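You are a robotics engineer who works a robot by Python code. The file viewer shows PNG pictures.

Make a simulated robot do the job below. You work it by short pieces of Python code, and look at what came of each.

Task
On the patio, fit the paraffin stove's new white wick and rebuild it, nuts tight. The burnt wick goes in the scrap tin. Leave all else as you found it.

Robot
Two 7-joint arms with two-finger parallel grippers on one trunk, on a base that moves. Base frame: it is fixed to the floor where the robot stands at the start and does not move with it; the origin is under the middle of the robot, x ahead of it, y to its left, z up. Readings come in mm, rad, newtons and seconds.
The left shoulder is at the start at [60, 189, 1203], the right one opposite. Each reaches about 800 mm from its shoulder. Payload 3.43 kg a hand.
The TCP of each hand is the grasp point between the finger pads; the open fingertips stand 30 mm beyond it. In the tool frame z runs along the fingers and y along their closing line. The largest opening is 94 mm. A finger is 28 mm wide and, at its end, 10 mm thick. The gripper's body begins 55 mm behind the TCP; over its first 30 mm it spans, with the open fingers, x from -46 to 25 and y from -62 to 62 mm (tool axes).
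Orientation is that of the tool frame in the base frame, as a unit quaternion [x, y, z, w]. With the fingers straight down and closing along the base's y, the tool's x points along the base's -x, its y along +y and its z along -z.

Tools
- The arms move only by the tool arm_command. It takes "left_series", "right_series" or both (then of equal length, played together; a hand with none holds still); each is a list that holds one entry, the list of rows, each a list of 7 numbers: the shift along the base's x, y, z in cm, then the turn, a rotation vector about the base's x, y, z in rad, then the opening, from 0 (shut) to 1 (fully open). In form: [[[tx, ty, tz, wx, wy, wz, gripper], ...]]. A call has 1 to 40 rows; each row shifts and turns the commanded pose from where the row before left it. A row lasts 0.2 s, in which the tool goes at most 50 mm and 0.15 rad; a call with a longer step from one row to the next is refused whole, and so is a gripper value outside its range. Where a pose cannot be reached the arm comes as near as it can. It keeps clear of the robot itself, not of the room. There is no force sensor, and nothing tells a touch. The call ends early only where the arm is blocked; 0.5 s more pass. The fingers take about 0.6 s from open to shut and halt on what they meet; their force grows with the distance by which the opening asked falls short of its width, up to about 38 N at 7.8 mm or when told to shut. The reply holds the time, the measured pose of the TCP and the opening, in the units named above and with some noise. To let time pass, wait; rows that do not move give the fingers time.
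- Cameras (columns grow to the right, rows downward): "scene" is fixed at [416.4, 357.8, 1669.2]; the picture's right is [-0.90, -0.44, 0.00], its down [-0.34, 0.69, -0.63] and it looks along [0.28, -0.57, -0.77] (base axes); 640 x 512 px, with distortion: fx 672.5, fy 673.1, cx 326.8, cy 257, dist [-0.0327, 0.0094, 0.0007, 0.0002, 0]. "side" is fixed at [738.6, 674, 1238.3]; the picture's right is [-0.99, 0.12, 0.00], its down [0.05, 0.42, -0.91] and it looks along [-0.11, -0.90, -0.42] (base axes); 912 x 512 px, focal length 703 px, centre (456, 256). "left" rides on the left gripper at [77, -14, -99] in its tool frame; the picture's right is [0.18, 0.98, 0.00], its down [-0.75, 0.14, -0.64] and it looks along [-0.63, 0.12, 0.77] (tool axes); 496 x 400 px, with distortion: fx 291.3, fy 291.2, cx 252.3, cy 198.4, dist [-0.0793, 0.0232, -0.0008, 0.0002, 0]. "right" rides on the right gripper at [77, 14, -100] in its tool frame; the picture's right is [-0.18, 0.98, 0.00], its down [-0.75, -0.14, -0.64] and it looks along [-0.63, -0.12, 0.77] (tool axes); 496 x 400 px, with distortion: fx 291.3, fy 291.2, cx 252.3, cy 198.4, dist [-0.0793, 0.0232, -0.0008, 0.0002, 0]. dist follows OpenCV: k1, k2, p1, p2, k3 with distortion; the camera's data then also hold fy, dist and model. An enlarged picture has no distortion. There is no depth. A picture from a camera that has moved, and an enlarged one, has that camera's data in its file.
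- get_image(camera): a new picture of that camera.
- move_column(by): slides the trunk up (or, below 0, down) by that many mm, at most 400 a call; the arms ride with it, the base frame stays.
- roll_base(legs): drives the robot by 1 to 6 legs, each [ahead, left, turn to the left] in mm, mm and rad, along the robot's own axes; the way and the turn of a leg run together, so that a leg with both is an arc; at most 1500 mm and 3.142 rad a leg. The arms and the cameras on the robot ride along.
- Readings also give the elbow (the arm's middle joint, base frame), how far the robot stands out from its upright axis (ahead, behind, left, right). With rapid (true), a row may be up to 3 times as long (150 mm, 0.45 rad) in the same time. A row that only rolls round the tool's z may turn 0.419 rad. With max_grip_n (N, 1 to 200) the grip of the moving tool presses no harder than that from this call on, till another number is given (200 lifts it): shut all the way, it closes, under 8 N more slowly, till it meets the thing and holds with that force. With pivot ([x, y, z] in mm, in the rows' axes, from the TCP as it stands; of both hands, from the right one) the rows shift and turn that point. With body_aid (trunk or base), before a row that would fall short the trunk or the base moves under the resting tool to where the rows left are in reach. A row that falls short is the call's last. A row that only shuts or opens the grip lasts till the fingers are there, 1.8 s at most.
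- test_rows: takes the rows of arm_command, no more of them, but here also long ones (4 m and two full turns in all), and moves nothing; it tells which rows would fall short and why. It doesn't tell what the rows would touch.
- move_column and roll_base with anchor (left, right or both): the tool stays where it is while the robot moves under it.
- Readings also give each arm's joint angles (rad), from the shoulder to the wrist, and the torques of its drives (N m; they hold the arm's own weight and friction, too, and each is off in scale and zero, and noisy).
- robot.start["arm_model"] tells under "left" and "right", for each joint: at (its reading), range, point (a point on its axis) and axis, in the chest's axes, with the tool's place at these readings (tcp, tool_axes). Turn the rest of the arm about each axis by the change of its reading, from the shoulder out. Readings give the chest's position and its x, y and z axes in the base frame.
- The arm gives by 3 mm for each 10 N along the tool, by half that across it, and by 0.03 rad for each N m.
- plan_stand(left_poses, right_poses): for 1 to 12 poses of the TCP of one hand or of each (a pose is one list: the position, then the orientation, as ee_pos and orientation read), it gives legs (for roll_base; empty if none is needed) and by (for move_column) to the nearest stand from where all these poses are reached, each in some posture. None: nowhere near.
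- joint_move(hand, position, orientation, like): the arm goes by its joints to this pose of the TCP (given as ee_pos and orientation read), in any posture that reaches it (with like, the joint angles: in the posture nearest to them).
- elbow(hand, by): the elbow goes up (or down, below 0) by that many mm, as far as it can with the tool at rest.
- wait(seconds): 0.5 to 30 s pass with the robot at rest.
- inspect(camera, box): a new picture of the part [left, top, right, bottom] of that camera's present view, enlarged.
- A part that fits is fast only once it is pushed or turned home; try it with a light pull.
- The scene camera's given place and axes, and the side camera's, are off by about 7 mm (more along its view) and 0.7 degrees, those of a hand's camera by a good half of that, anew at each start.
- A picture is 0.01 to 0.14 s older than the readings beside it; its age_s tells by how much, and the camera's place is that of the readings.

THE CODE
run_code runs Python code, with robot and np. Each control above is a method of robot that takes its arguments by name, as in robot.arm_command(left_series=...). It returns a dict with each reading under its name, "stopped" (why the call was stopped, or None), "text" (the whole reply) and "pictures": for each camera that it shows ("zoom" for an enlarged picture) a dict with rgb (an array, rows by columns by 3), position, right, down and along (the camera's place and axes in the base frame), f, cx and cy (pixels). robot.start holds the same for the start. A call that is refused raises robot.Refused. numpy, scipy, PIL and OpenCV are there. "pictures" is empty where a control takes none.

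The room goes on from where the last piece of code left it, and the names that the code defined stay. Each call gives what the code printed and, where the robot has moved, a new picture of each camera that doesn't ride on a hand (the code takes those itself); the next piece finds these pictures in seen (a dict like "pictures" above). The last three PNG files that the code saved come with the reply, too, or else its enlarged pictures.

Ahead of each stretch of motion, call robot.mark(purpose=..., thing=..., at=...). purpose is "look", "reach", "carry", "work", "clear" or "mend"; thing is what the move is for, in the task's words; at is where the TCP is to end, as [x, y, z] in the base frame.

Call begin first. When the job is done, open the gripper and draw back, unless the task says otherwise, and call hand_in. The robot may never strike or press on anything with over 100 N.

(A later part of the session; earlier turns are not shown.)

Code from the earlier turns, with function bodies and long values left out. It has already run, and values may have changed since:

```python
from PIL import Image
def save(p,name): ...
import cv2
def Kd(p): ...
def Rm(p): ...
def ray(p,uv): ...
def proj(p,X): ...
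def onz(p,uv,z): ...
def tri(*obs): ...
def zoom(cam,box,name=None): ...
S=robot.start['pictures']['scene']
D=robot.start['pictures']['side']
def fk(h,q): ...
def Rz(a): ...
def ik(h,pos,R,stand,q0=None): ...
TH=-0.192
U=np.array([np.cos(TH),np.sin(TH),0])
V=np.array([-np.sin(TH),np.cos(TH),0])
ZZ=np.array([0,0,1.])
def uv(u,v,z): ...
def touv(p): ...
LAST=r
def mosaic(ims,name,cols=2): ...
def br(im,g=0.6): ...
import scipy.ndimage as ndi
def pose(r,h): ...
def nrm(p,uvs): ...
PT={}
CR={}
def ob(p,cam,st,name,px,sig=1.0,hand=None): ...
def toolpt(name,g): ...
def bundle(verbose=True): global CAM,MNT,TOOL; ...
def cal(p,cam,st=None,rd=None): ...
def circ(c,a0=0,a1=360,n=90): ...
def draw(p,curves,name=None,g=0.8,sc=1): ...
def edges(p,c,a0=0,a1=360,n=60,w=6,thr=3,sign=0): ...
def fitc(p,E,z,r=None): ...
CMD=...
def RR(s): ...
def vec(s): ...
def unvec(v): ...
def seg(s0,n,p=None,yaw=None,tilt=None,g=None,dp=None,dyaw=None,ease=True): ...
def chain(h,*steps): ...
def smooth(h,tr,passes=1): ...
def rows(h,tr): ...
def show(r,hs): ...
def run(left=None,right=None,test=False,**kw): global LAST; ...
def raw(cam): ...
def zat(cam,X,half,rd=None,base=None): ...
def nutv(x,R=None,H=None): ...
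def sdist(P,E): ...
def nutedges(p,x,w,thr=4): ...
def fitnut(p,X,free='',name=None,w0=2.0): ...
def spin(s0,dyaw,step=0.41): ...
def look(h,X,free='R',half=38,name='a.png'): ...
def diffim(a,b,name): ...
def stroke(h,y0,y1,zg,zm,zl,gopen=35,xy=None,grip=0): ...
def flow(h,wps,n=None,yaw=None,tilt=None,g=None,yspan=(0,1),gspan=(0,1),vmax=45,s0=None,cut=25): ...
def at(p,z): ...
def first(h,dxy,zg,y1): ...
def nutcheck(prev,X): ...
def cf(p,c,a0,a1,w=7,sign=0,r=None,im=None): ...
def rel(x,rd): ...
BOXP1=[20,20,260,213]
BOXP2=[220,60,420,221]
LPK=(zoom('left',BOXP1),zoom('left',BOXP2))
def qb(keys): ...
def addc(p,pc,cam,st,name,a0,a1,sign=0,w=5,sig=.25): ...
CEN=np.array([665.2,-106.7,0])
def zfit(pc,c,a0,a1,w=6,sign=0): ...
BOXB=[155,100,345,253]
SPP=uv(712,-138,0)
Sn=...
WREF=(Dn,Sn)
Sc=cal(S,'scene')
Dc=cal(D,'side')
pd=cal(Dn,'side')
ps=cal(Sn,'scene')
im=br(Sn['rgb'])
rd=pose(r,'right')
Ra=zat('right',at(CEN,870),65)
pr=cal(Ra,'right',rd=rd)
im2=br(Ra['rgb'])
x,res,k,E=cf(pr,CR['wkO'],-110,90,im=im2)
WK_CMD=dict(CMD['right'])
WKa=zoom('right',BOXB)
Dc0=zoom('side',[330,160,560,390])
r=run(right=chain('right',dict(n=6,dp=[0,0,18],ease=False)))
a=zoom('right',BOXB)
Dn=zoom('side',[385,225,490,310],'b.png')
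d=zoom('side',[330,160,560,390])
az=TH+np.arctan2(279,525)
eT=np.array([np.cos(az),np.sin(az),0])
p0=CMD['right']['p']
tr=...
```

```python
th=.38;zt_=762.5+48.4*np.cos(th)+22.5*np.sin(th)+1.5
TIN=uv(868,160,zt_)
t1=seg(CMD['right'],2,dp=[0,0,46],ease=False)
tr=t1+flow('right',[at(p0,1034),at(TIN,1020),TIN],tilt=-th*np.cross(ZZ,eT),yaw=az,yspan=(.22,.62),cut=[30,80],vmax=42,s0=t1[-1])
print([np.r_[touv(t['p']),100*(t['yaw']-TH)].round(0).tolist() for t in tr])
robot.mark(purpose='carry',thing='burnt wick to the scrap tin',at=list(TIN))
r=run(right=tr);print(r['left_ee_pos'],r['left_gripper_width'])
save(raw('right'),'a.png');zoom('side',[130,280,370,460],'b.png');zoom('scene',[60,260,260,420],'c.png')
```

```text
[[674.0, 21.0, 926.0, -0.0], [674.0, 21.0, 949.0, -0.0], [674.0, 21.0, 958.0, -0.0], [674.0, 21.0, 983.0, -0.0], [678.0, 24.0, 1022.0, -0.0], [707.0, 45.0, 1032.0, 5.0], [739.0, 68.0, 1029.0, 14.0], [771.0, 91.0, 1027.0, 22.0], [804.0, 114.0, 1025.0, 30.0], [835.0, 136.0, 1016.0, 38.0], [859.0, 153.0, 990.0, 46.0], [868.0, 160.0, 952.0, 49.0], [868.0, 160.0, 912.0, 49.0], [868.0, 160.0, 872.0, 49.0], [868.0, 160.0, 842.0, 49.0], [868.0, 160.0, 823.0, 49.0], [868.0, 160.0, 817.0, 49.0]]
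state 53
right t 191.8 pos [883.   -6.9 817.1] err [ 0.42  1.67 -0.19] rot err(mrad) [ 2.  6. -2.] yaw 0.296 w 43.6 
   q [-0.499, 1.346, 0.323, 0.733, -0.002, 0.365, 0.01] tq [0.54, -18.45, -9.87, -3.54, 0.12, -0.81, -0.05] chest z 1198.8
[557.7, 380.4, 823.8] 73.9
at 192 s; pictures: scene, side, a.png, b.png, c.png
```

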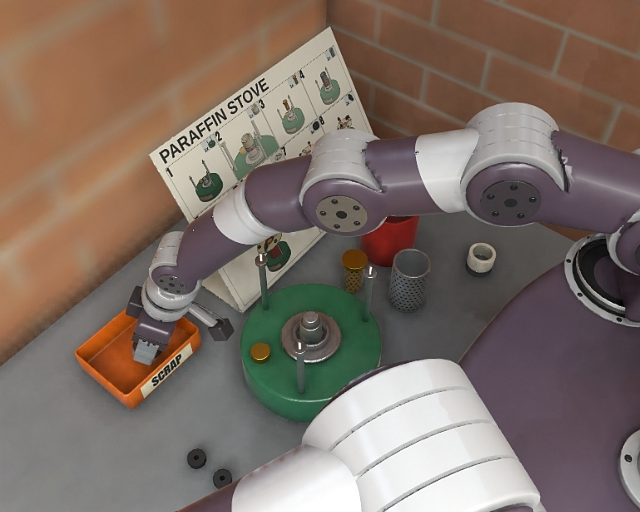

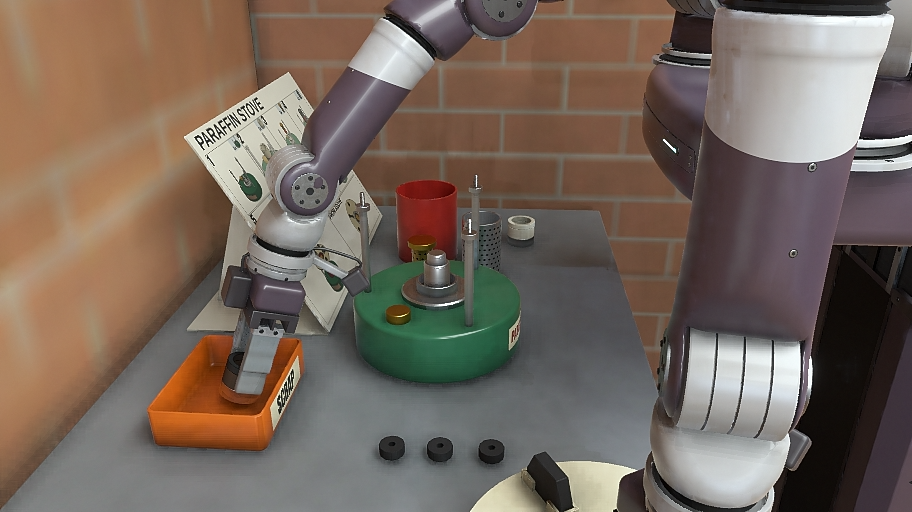

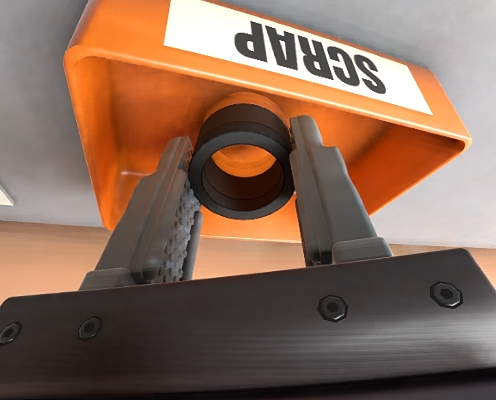

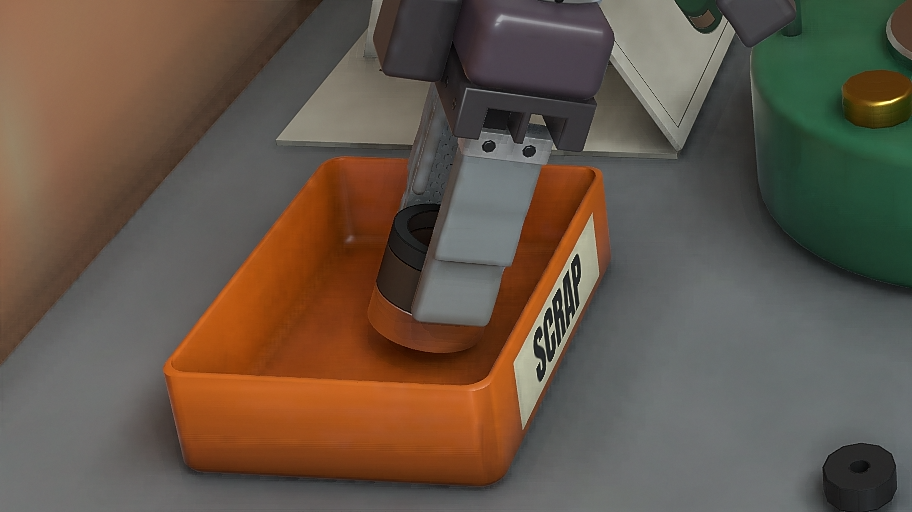

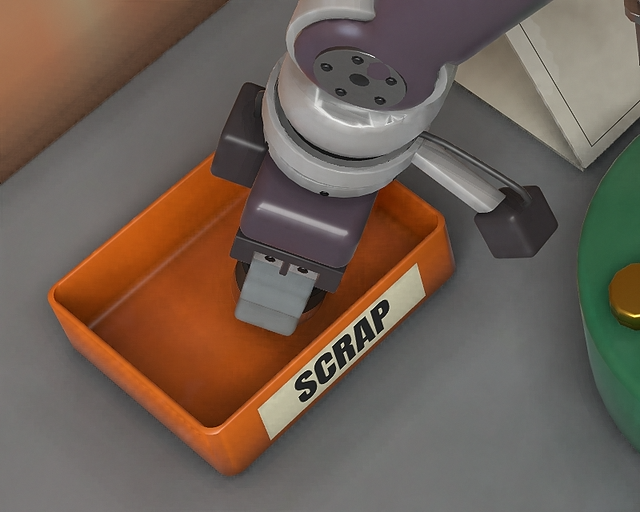

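```python
robot.mark(purpose='clear',thing='burnt wick in the scrap tin',at=list(at(TIN,900)))
r=run(right=chain('right',dict(n=1,g=57),dict(n=1)))
zoom('side',[130,280,370,460],'b.png')
WN=PT['wick']+[.5,-1.5,0]
tr=flow('right',[at(TIN,1025),at(WN,1025),at(WN,848)],tilt=[0,0,0],yaw=TH-.003,yspan=(.25,.65),g=62,gspan=(.3,.6),cut=[75,90],vmax=46)
print([np.r_[touv(t['p']),100*(t['yaw']-TH)].round(0).tolist() for t in tr]);run(right=tr+seg(tr[-1],2,dp=[0,0,-40]),test=True)
```

```text
state 54
right t 192.6 pos [883.   -6.7 816.9] err [ 0.42  1.87 -0.39] rot err(mrad) [-1.  8. -0.] yaw 0.296 w 57.2 
   q [-0.499, 1.347, 0.321, 0.731, -0.003, 0.367, 0.012] tq [0.37, -17.94, -10.0, -3.76, 0.11, -0.72, -0.05] chest z 1198.8
[[868.0, 160.0, 828.0, 49.0], [868.0, 160.0, 856.0, 49.0], [868.0, 160.0, 902.0, 49.0], [868.0, 160.0, 947.0, 49.0], [863.0, 153.0, 992.0, 49.0], [845.0, 124.0, 1020.0, 46.0], [820.0, 86.0, 1025.0, 40.0], [795.0, 48.0, 1025.0, 35.0], [770.0, 10.0, 1025.0, 29.0], [745.0, -28.0, 1025.0, 24.0], [720.0, -66.0, 1025.0, 18.0], [695.0, -105.0, 1025.0, 13.0], [670.0, -143.0, 1025.0, 7.0], [645.0, -181.0, 1025.0, 1.0], [619.0, -219.0, 1025.0, -0.0], [595.0, -257.0, 1021.0, -0.0], [573.0, -290.0, 999.0, -0.0], [564.0, -304.0, 957.0, -0.0], [563.0, -305.0, 911.0, -0.0], [563.0, -305.0, 876.0, -0.0], [563.0, -305.0, 855.0, -0.0], [563.0, -305.0, 848.0, -0.0]]
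every row is in reach
at 193 s; pictures: scene, side, b.png
```

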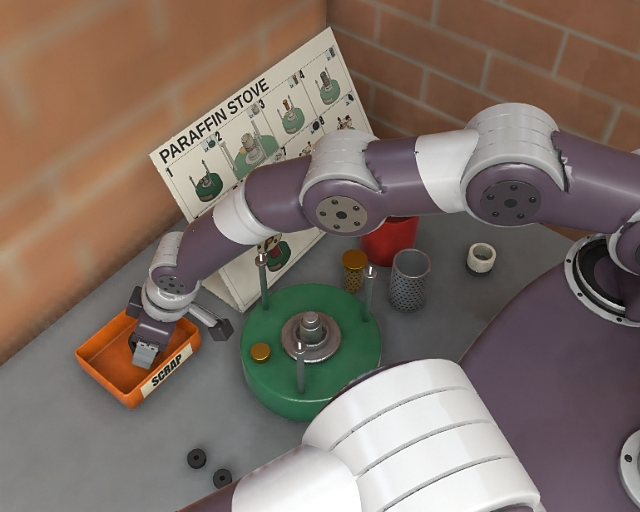

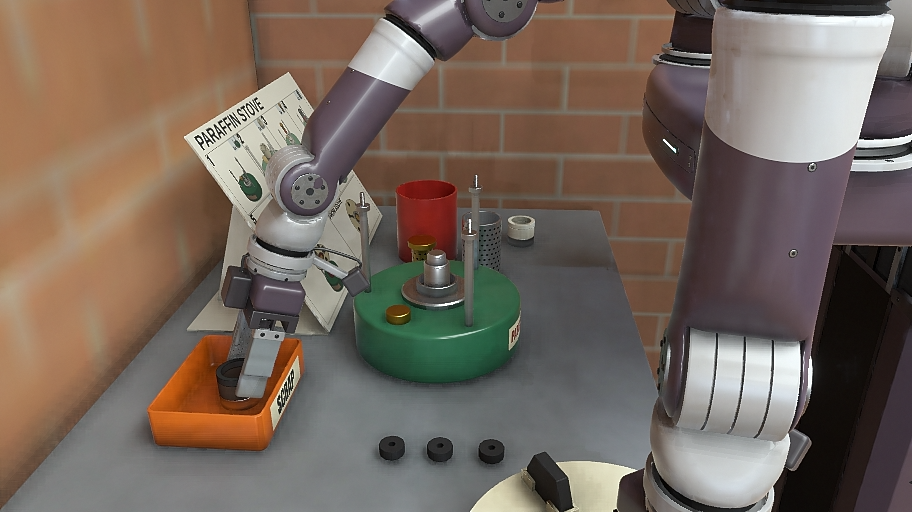

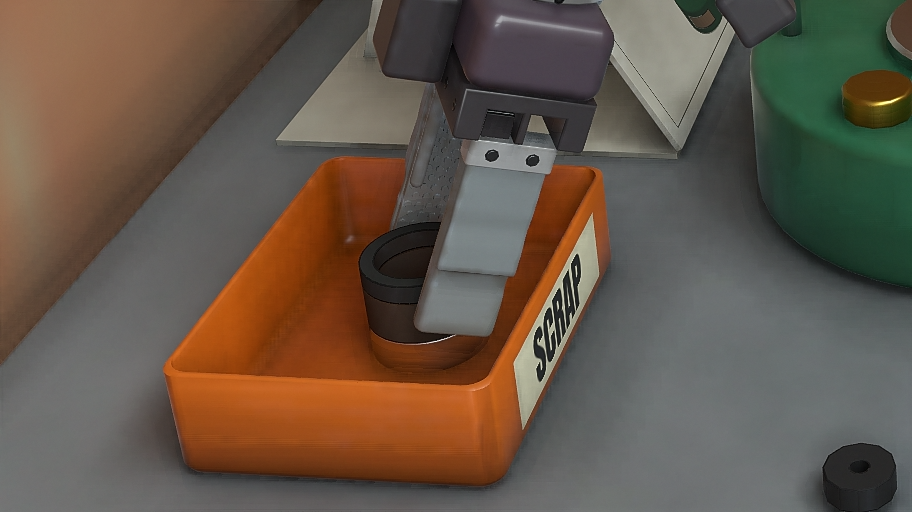

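```python
robot.mark(purpose='reach',thing='new white wick',at=list(at(WN,808)))
r=run(right=tr)
rd=pose(r,'right');Ra=zat('right',at(WN,795),65);pr=cal(Ra,'right',rd=rd);im2=br(Ra['rgb'])
x,res,k,E=cf(pr,np.r_[PT['wick'],22.4],-110,90,im=im2,w=10);print(x,res,'rel',rel(x,rd))
mosaic([im2,raw('right')['rgb']],'a.png')
Dn=zoom('side',[385,235,490,320],'b.png');Sn=zoom('scene',[268,295,358,367],'c.png');BARE=(Dn,Sn)
```

```text
state 55
right t 197.4 pos [ 493.9 -405.4  848.9] err [-0.58  1.87  0.9 ] rot err(mrad) [ 0.  2. -3.] yaw -0.195 w 61.9 
   q [0.698, 0.473, 0.934, 1.676, -0.042, 0.059, -0.654] tq [0.33, -10.76, -6.62, -0.55, 0.16, -0.21, -0.08] chest z 1188.6
Traceback (most recent call last):
  File "code63", line 4, in <module>
    x,res,k,E=cf(pr,np.r_[PT['wick'],22.4],-110,90,im=im2,w=10);print(x,res,'rel',rel(x,rd))
              ~~^^^^^^^^^^^^^^^^^^^^^^^^^^^^^^^^^^^^^^^^^^^^^^^
  File "code40", line 4, in cf
    E=edges(p,c,a0,a1,w=w,sign=sign);x,res,n=fitc(p,E,c[2],r)
                                             ~~~~^^^^^^^^^^^^
  File "code16", line 35, in fitc
    X=np.array([onz(p,e,z) for e in E])[:,:2];c0=X.mean(0)
      ~~~~~~~~~~~~~~~~~~~~~~~~~~~~~~~~~^^^^^^
IndexError: too many indices for array: array is 1-dimensional, but 2 were indexed
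at 197 s; pictures: scene, side, 309_zoom.png
```

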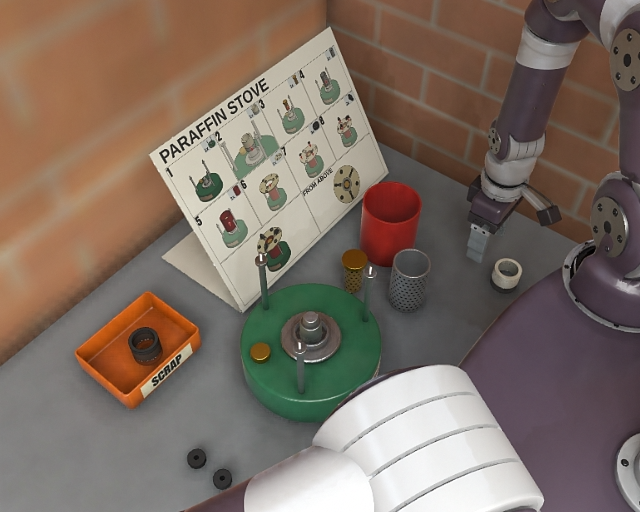

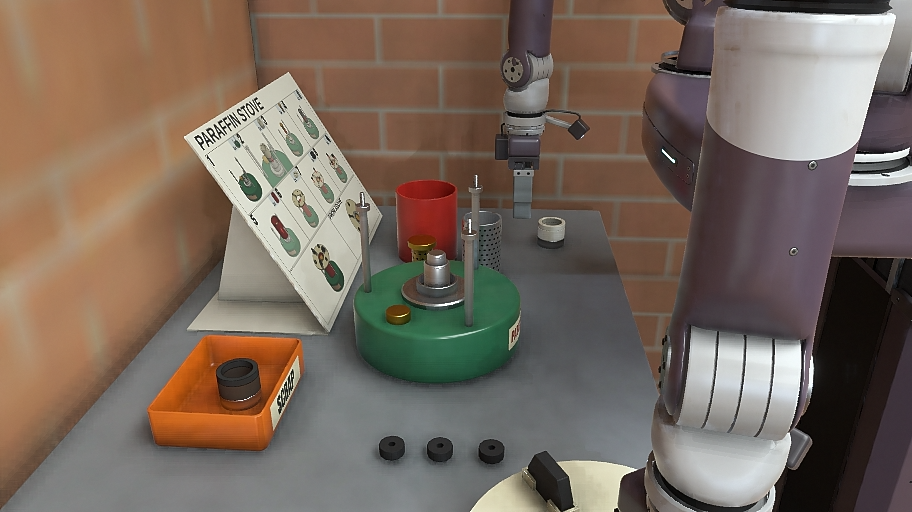

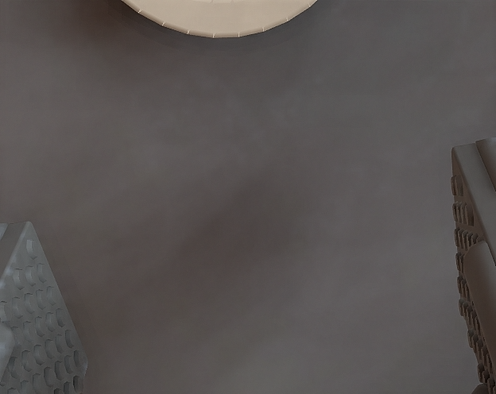

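```python
Sr=raw('scene');Dr=raw('side')
W2,e=tri((cal(Sr,'scene'),(506.5,268)),(cal(Dr,'side'),(551,221.5)));print(W2,touv(W2),e)
W2[2]=799.5
Sw=zat('scene',W2,32);Ra=zat('right',W2,65);pr=cal(Ra,'right',rd=rd);im2=br(Ra['rgb']);im1=br(Sw['rgb'])
x,res,k,E=cf(cal(Sw,'scene'),np.r_[W2,22.4],-150,30,im=im1,w=12);print('scene',x,res);W2=x[:3].copy()
x,res,k,E=cf(pr,np.r_[W2,22.4],-120,110,im=im2,w=12);print('hand',x,res,'rel',rel(x,rd));Wrel=rel(x,rd)
mosaic([im2,raw('right')['rgb'],im1],'a.png',3)
Dn=zoom('side',[385,235,490,320],'b.png');Sn=zoom('scene',[268,295,358,367]);BARE=(Dn,Sn)
diffim(S,Sr,'c.png')
a=zoom('left',BOXP1);b=zoom('left',BOXP2);print(np.abs(a['rgb'].astype(float)-LPK[0]['rgb']).mean())
```

```text
[ 447.4  -390.3   801.63] [ 513.65 -297.75  801.63] [0.5, 0.5]
scene [ 448.51 -393.8   799.5    18.96] 0.17
hand [ 444.63 -390.98  799.5    22.54] 0.02 rel [51.05  4.44 49.5 ]
4.449363094263414
at 197 s; pictures: a.png, b.png, c.png
```

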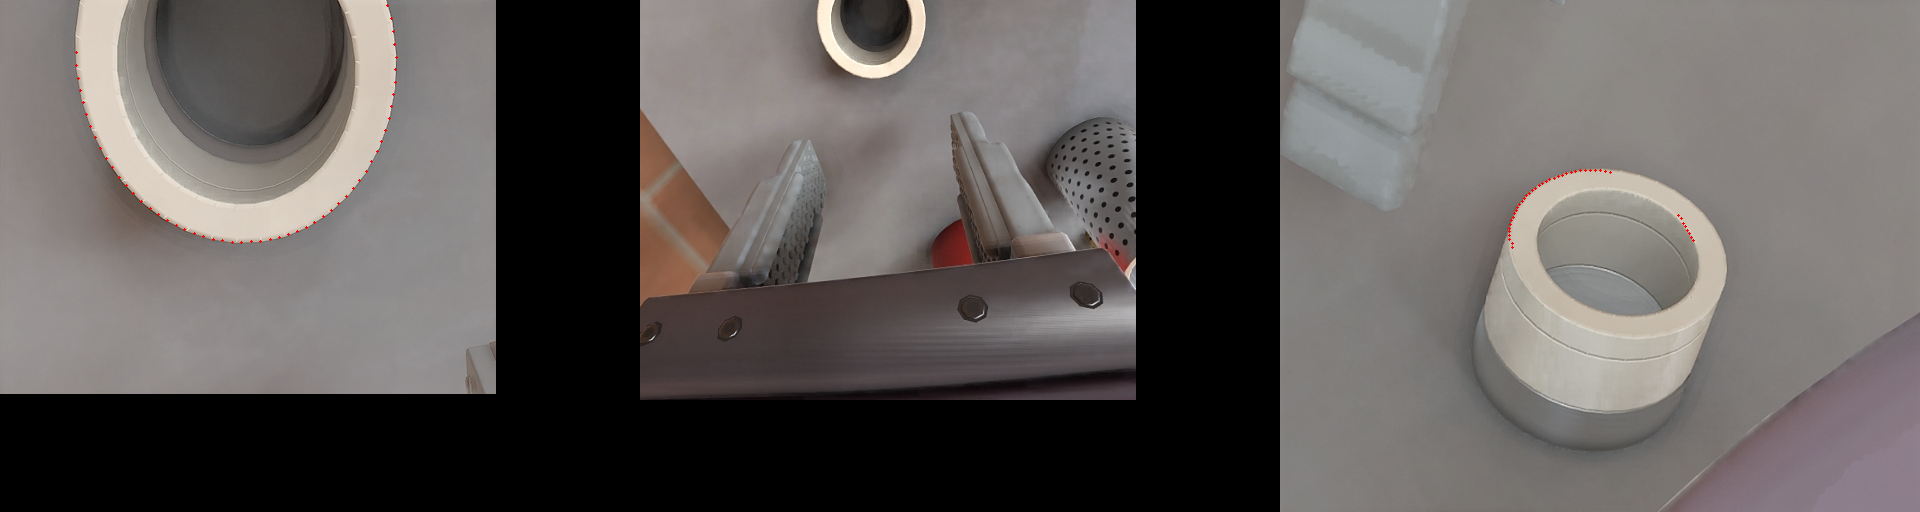

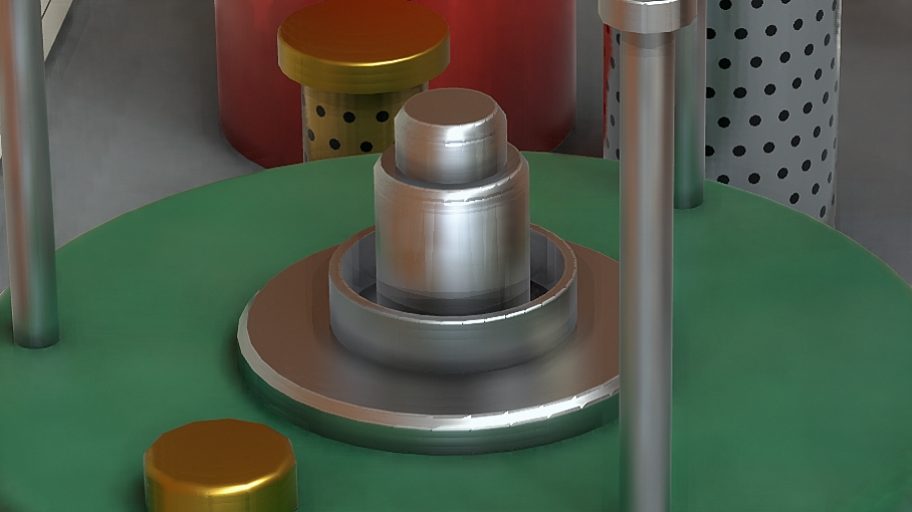

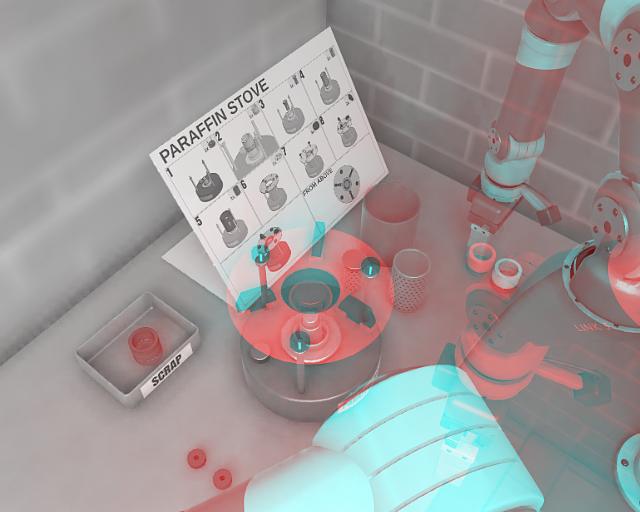

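```python
p1=CMD['right']['p']+rd[1]@np.array([Wrel[0],Wrel[1],0]);p1[2]=836
tr=flow('right',[at(p1,848),p1],cut=[10],vmax=25)
t=robot.test_rows(right_series=[rows('right',tr+seg(tr[-1],2,dp=[0,0,-29]))])['text'];print(len(tr),t)
if t.startswith('every'):
    robot.mark(purpose='reach',thing='new white wick',at=list(at(p1,808)))
    r=run(right=tr)
    rd=pose(r,'right');Wh=np.array([444.63,-390.98,799.5]);Ra=zat('right',Wh,70);pr=cal(Ra,'right',rd=rd);im2=br(Ra['rgb'])
    x,res,k,E=cf(pr,np.r_[Wh,22.4],-110,90,im=im2,w=12);print(x,res,'rel',rel(x,rd))
    mosaic([im2,raw('right')['rgb']],'a.png')
```

```text
5 every row is in reach
state 56
right t 199.0 pos [ 444.3 -390.7  835.8] err [-1.01  2.16 -0.2 ] rot err(mrad) [ 0.  2. -3.] yaw -0.195 w 61.9 
   q [0.819, 0.45, 1.037, 1.73, 0.023, -0.079, -0.84] tq [0.11, -9.3, -6.15, 0.47, 0.18, -0.3, -0.1] chest z 1191.3
[ 444.42 -391.21  799.5    22.4 ] 0.05 rel [-0.29 -0.47 36.3 ]
at 199 s; pictures: scene, side, a.png
```

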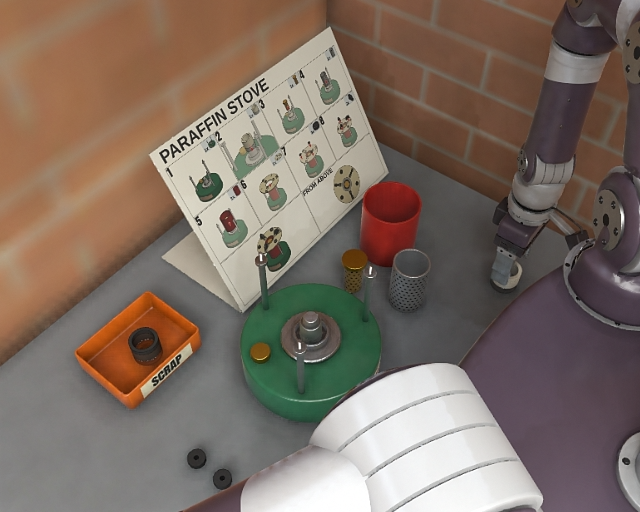

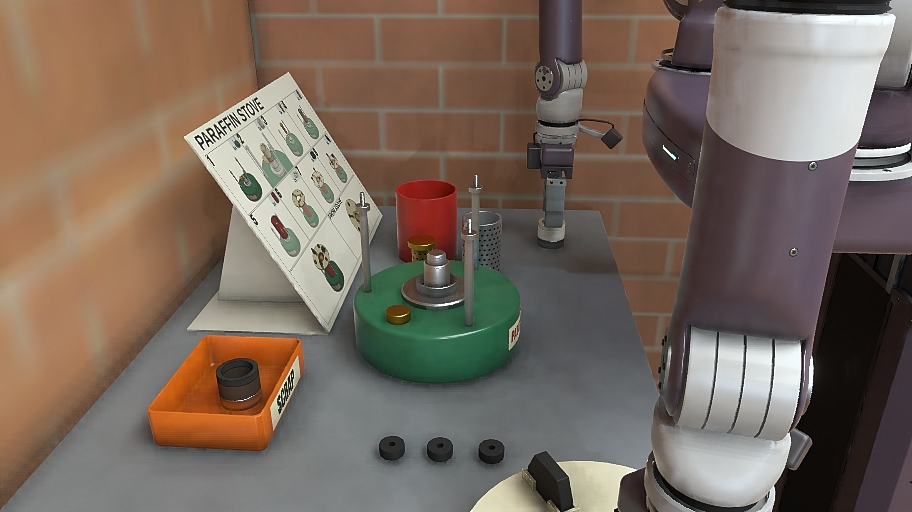

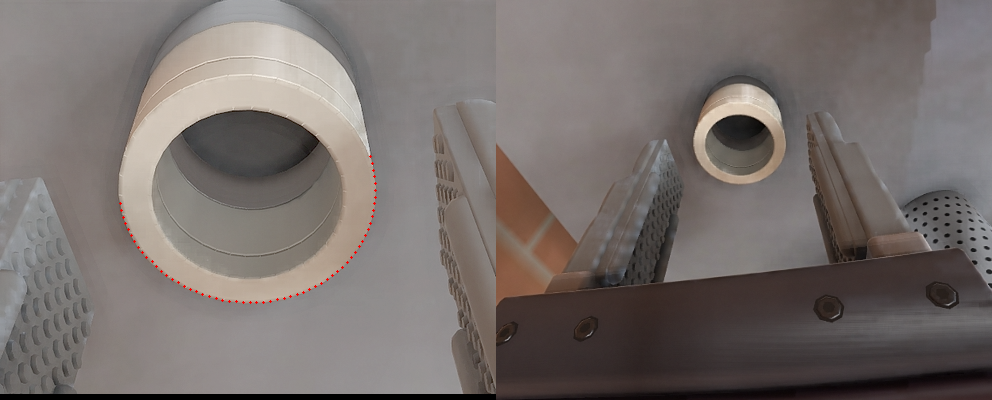

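```python
tr=chain('right',dict(n=3,dp=.3*U-.5*V+[0,0,-27.7],g=53),dict(n=1,g=37))
r=run(right=tr)
NWa=zoom('right',BOXB)
p0=CMD['right']['p'];WT=WK_CMD['p']
tr=flow('right',[at(p0,860),uv(585,-290,1032),at(WT,1032),at(WT,940)],cut=[25,70,30],vmax=44)
print([np.r_[touv(t['p'])].round(0).tolist() for t in tr])
t=robot.test_rows(right_series=[rows('right',tr)])['text'];print(t)
mosaic([br(WKa['rgb']),NWa['rgb']],'a.png')
if t.startswith('every') and 41<r['right_gripper_width']<46:
    robot.mark(purpose='carry',thing='new white wick',at=list(WT))
    r=run(right=tr)
    a=zoom('right',BOXB);mosaic([br(WKa['rgb']),NWa['rgb'],a['rgb'],raw('right')['rgb']],'a.png')
    Dn=zoom('side',[385,205,490,300],'b.png');Sn=zoom('scene',[268,280,358,352],'c.png')
```

```text
state 57
right t 200.9 pos [ 445.3 -391.9  808. ] err [-0.21  1.5  -0.3 ] rot err(mrad) [ 1.  6. -3.] yaw -0.195 w 42.7 
   q [0.817, 0.557, 1.052, 1.644, 0.038, -0.11, -0.853] tq [0.54, -10.22, -5.61, 0.48, 0.04, -0.28, -0.01] chest z 1191.3
[[512.0, -301.0, 818.0], [513.0, -301.0, 845.0], [524.0, -299.0, 887.0], [541.0, -297.0, 927.0], [558.0, -294.0, 967.0], [576.0, -283.0, 1005.0], [594.0, -252.0, 1028.0], [608.0, -211.0, 1032.0], [620.0, -169.0, 1032.0], [632.0, -127.0, 1032.0], [644.0, -85.0, 1032.0], [656.0, -43.0, 1032.0], [668.0, -1.0, 1032.0], [674.0, 21.0, 1000.0], [674.0, 21.0, 967.0], [674.0, 21.0, 947.0], [674.0, 21.0, 940.0]]
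every row is in reach
state 58
right t 204.7 pos [ 664.1 -107.4  940.3] err [-1.9   0.45  0.3 ] rot err(mrad) [-2.  0. -3.] yaw -0.195 w 42.7 
   q [-0.41, 0.456, 0.623, 1.693, 0.003, 0.367, 0.41] tq [0.28, -12.23, -8.02, -1.61, 0.11, -0.32, -0.06] chest z 1198.1
at 205 s; pictures: scene, side, a.png, b.png, c.png
```

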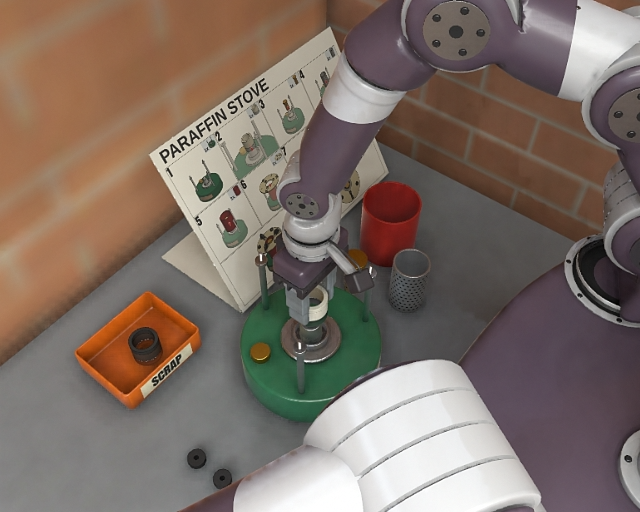

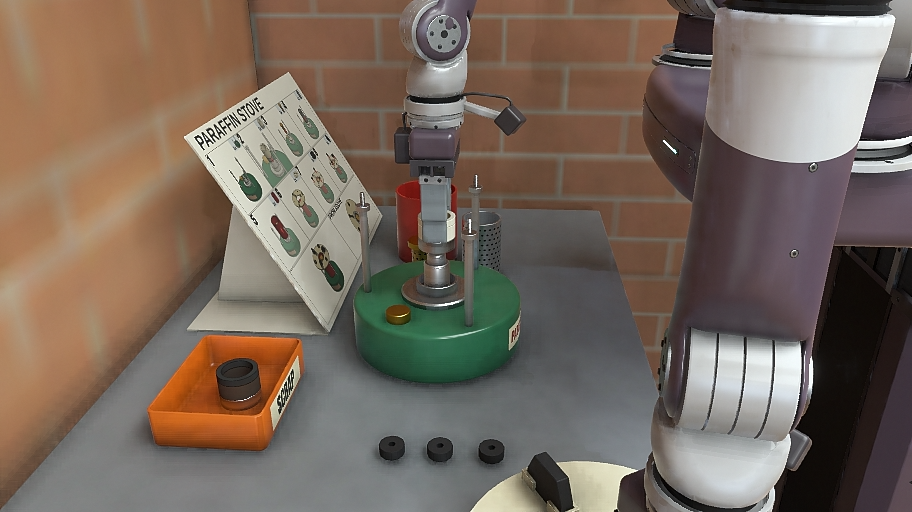

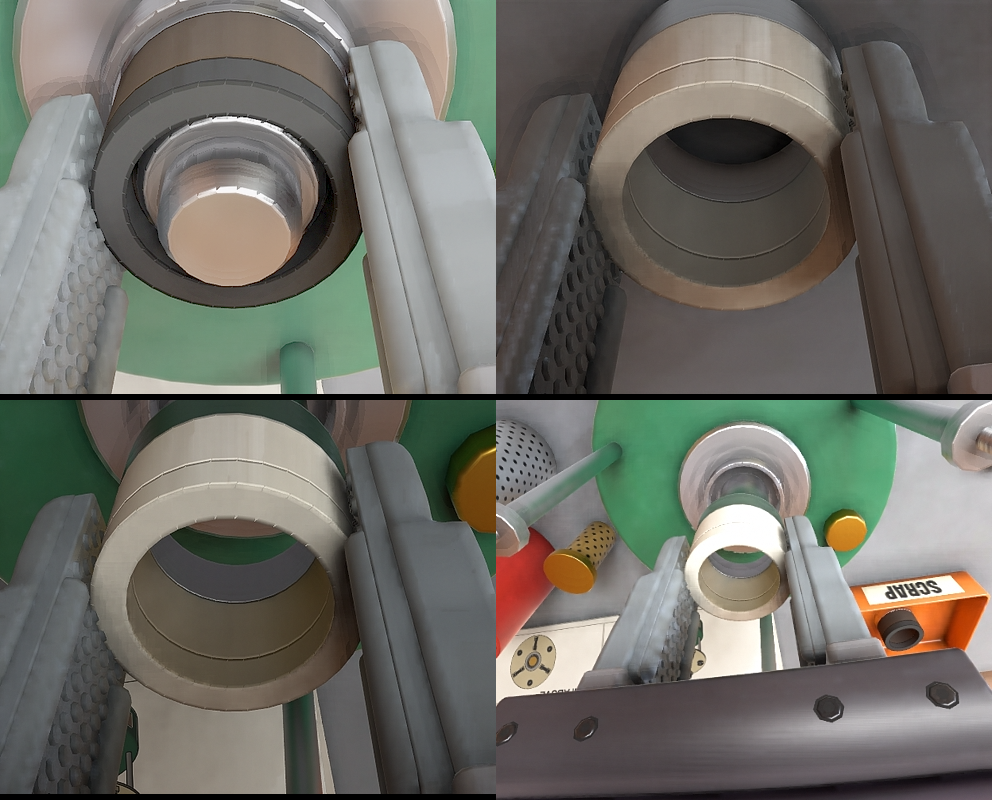

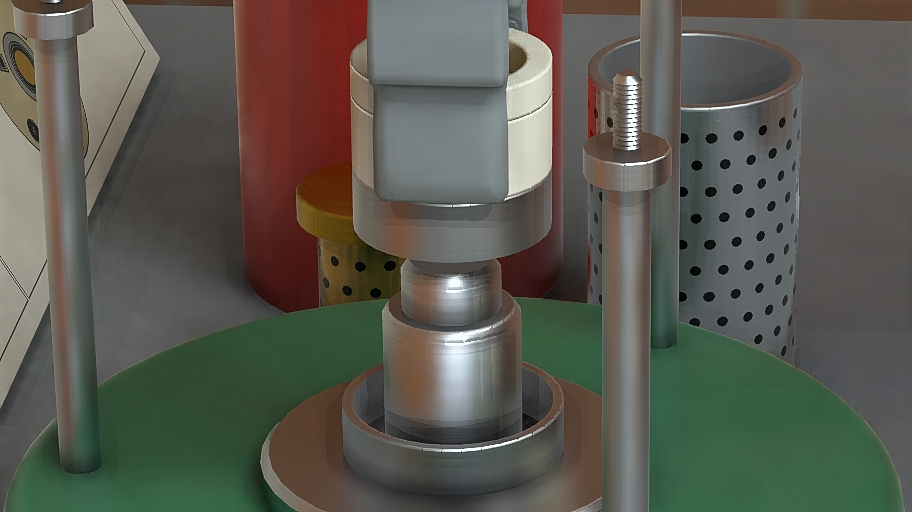

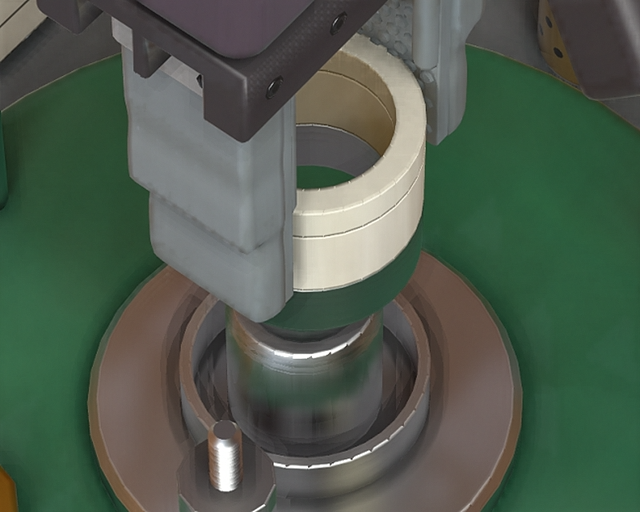

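```python
def sil(pc,c,r,z0,z1,side,w=8,n=24):
    """lateral place (mm, along the picture's right) of a vertical cylinder's outline edge, relative to the prediction; also its lean"""
    c=np.array([c[0],c[1],0.]);d=c[:2]-pc['position'][:2];L=np.linalg.norm(d);d/=L;t=np.array([d[1],-d[0]])
    if t@pc['right'][:2]<0: t=-t
    b=np.arcsin(r/L);q=c[:2]+r*(side*t*np.cos(b)-d*np.sin(b))
    im=ndi.gaussian_filter(pc['rgb'].astype(float),(1.5,.7,0));out=[]
    sc=np.linalg.norm(proj(pc,np.r_[q+t,z0])-proj(pc,np.r_[q,z0]));s=np.arange(-w,w+.01,.2)/sc;G=[]
    for z in np.linspace(z0,z1,n):
        xy=proj(pc,np.c_[q+s[:,None]*t,np.full(len(s),z)])
        v=np.stack([ndi.map_coordinates(im[...,k],[xy[:,1],xy[:,0]],order=1) for k in range(3)],1)
        g=np.linalg.norm(ndi.gaussian_filter1d(v,2.5,axis=0,order=1,mode='nearest'),axis=1);out.append(s[g.argmax()]);G.append(g)
    return round(float(np.median(out)),2),round(float(np.subtract(*np.percentile(out,[75,25]))),2),t
pd=cal(Dn,'side');ps=cal(Sn,'scene');wd=cal(WREF[0],'side');ws=cal(WREF[1],'scene')
print('side new',[sil(pd,CEN,22.4,912,926,s)[:2] for s in(-1,1)],[sil(pd,CEN,22.4,893,902,s)[:2] for s in(-1,1)],'cup',[sil(pd,CEN,25.6,838,847,s)[:2] for s in(-1,1)],'post',[sil(pd,CEN,15.8,858,868,s)[:2] for s in(-1,1)],'burnt',[sil(wd,CEN,22.4,858,872,s)[:2] for s in(-1,1)])
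print('scene new',sil(ps,CEN,22.4,906,926,1),'burnt',[sil(ws,CEN,22.4,858,872,s)[:2] for s in(-1,1)],sil(pd,CEN,22.4,912,926,1)[2])
rd=pose(LAST,'right');Ra=zoom('right',[165,10,335,147]);pr=cal(Ra,'right',rd=rd);im=br(Ra['rgb'])
x,res,k,E=cf(pr,np.r_[CEN[:2],835.5,44.8],60,280,im=im,w=7,sign=-1);print('disc',x,res,'rel',rel(x,rd),x[:2]-rd[0][:2]);Image.fromarray(im).save('a.png')
print('wick bottom',zfit(pd,np.r_[CEN[:2],891,22.4],50,130,w=10))
```

```text
side new [(0.31, 0.04), (0.4, 0.04)] [(0.14, 0.05), (0.27, 0.0)] cup [(-0.44, 0.05), (-0.37, 0.05)] post [(-0.46, 0.06), (-0.18, 0.01)] burnt [(-0.25, 0.04), (-0.21, 0.04)]
scene new (0.78, 0.05, array([-0.88, -0.47])) burnt [(-0.24, 0.04), (-0.12, 0.0)] [-1.    0.09]
disc [ 664.8  -106.73  835.5    44.56] 0.04 rel [ -0.54   1.01 104.8 ] [0.7  0.67]
wick bottom (np.float64(892.4585783810953), array([892.33, 892.57]), 60)
at 205 s; pictures: a.png
```

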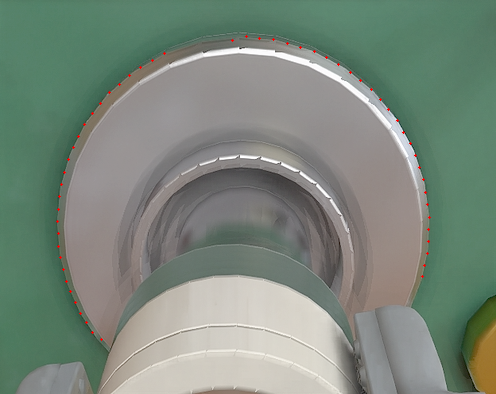

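```python
robot.mark(purpose='work',thing='new white wick: press it home',at=list(CMD['right']['p']+[.6,.75,-56]))
tr=chain('right',dict(n=1,dp=[.6,.75,-8]),dict(n=3,dp=[0,0,-30],ease=False),dict(n=4,dp=[0,0,-17],ease=False),dict(n=2,dp=[0,0,-3.5],ease=False))
r=run(right=tr)
Dw1=zoom('side',[385,235,490,320],'b.png');Sw1=zoom('scene',[268,295,358,367]);a=zoom('right',BOXB);mosaic([br(WKa['rgb']),a['rgb']],'a.png')
diffim(WREF[0],Dw1,'c.png')
```

```text
state 59
right t 206.9 pos [ 665.7 -105.4  883.8] err [-0.9  1.7  2.3] rot err(mrad) [-2.  2. -3.] yaw -0.195 w 42.7 
   q [-0.414, 0.614, 0.665, 1.595, 0.002, 0.271, 0.414] tq [-0.39, -9.74, -6.17, -1.13, 0.12, -0.53, -0.02] chest z 1198.3
at 207 s; pictures: scene, side, b.png, a.png, c.png
```

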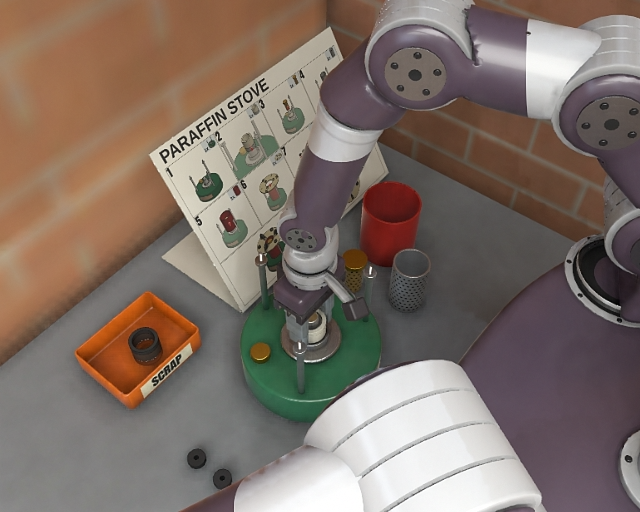

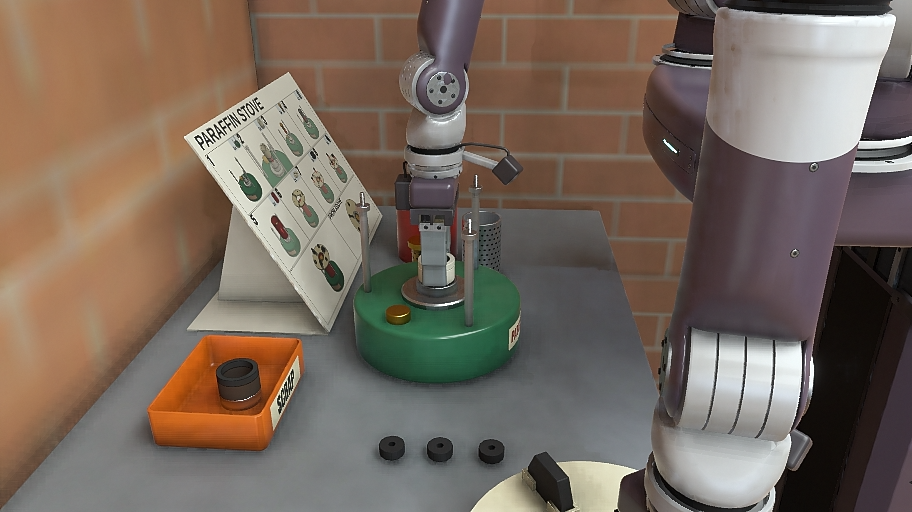

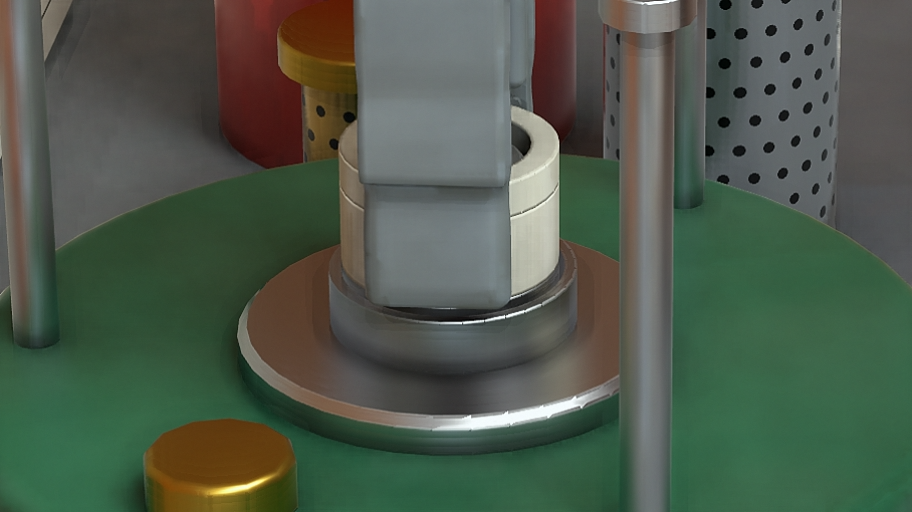

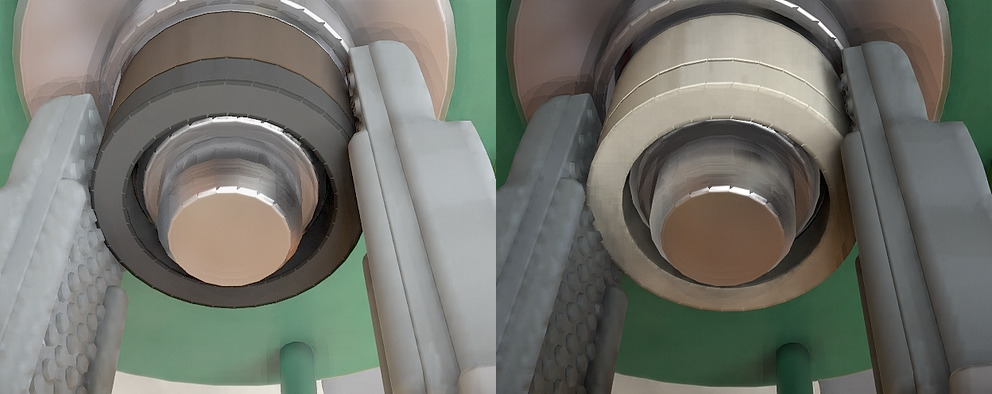

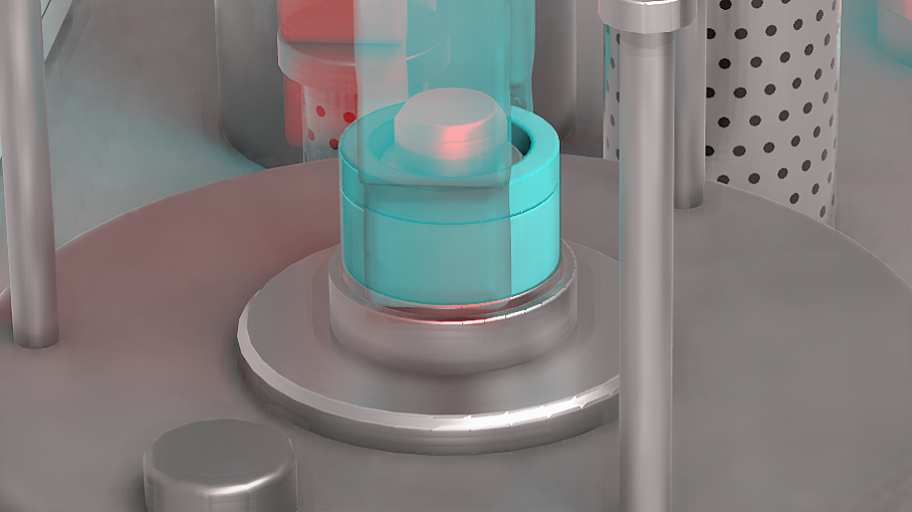

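```python
r=run(right=chain('right',dict(n=2,dp=[-.3,-.3,4.0],ease=False)))
Dw2=zoom('side',[385,235,490,320],'b.png');diffim(Dw1,Dw2,'c.png')
def shift(a,b,box):
    x0,y0,x1,y1=box;A=a['rgb'].mean(2).astype(np.float32);B=b['rgb'].mean(2).astype(np.float32);m=14
    T=A[y0:y1,x0:x1];I=B[max(y0-m,0):y1+m,max(x0-m,0):x1+m];c=cv2.matchTemplate(I,T,cv2.TM_CCOEFF_NORMED);j,i=np.unravel_index(c.argmax(),c.shape)
    def sub(v,k): return k+(.5*(v[k-1]-v[k+1])/(v[k-1]-2*v[k]+v[k+1]) if 0<k<len(v)-1 else 0)
    return np.array([sub(c[j],i)-(x0-max(x0-m,0)),sub(c[:,i],j)-(y0-max(y0-m,0))]),round(float(c.max()),3)
print('wick',shift(Dw1,Dw2,[516,130,552,230]),'finger',shift(Dw1,Dw2,[380,160,514,215]),'cup',shift(Dw1,Dw2,[330,330,580,460]),'px/mm about 4.9')
```

```text
state 60
right t 207.6 pos [ 665.6 -105.7  885. ] err [-0.7  1.7 -0.5] rot err(mrad) [-2.  0. -3.] yaw -0.195 w 42.7 
   q [-0.414, 0.607, 0.667, 1.6, 0.003, 0.267, 0.412] tq [0.41, -12.74, -8.06, -1.35, 0.19, -0.25, -0.11] chest z 1198.0
wick (array([ 0.37, -2.96]), 0.98) finger (array([ 1.01, -3.93]), 0.979) cup (array([-0.01, -0.  ]), 1.0) px/mm about 4.9
at 208 s; pictures: scene, side, b.png, c.png
```

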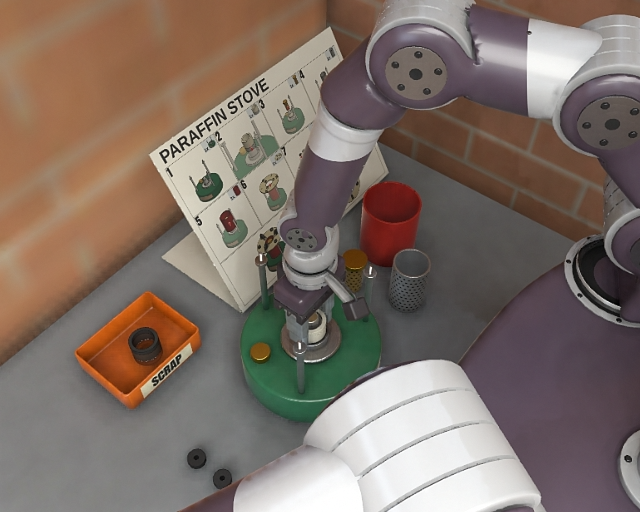

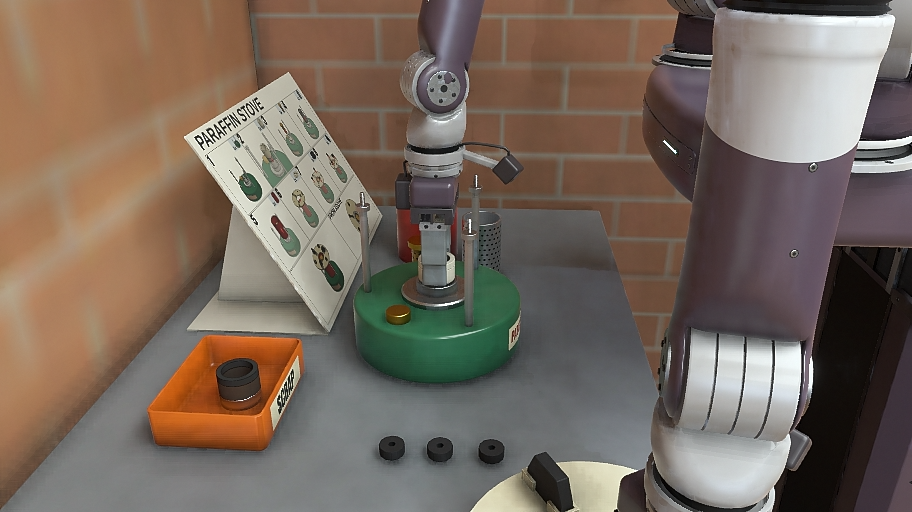

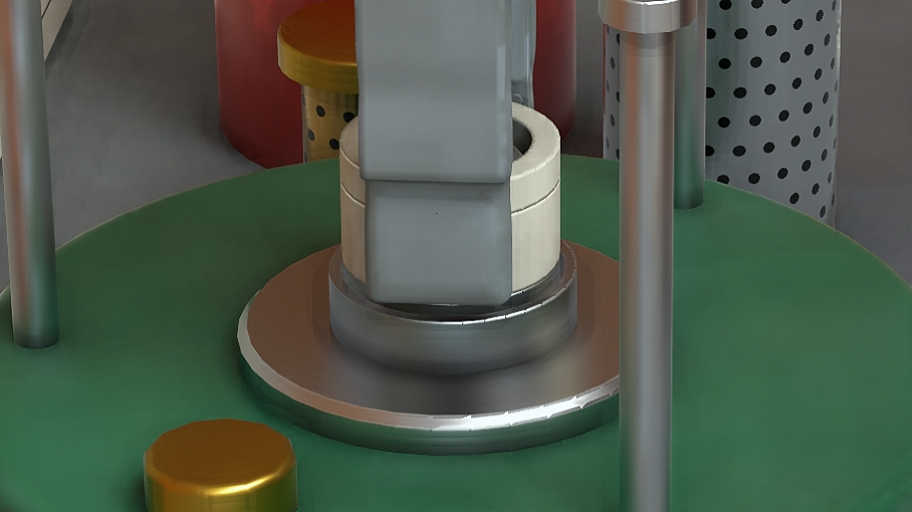

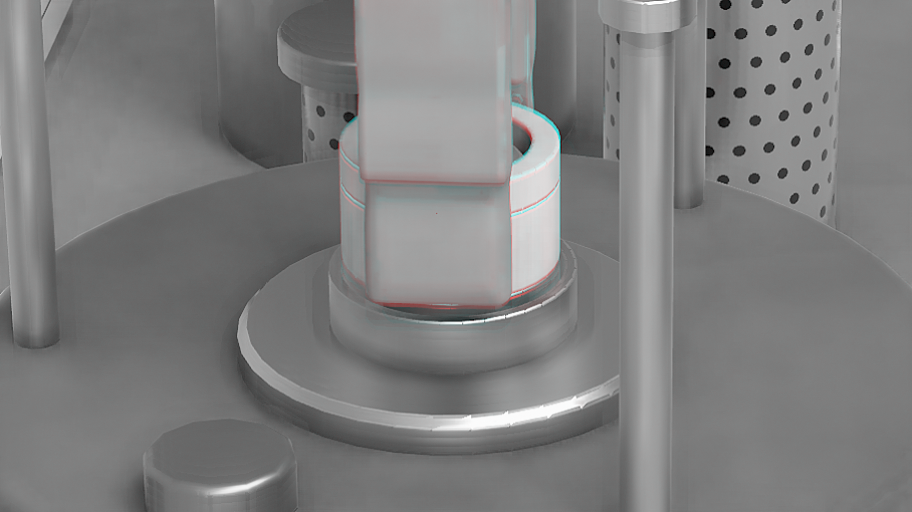

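```python
tr=chain('right',dict(n=2,dp=[-.2,-.2,14],ease=False),dict(n=3,dp=[0,0,-14],ease=False),dict(n=3,dp=[0,0,-8],ease=False))
r=run(right=tr)
Dw3=zoom('side',[385,235,490,320]);a3=zoom('right',BOXB)
print('pressed vs first press: wick',shift(Dw1,Dw3,[516,130,552,230]),'finger',shift(Dw1,Dw3,[380,160,514,215]),'cup',shift(Dw1,Dw3,[330,330,580,460]))
save(Dw3,'b.png');diffim(Dw1,Dw3,'c.png');mosaic([br(WKa['rgb']),a3['rgb']],'a.png')
```

```text
state 61
right t 209.5 pos [ 666.4 -105.8  884.5] err [0.3 1.8 7. ] rot err(mrad) [ 0.  4. -3.] yaw -0.195 w 42.7 
   q [-0.412, 0.618, 0.663, 1.59, 0.005, 0.274, 0.41] tq [-1.13, -6.12, -3.36, -0.51, 0.32, -1.11, -0.05] chest z 1198.9
pressed vs first press: wick (array([-0.28, -0.22]), 0.994) finger (array([-0.05, -0.1 ]), 0.994) cup (array([-0.01, -0.  ]), 1.0)
at 210 s; pictures: scene, side, b.png, c.png, a.png
```

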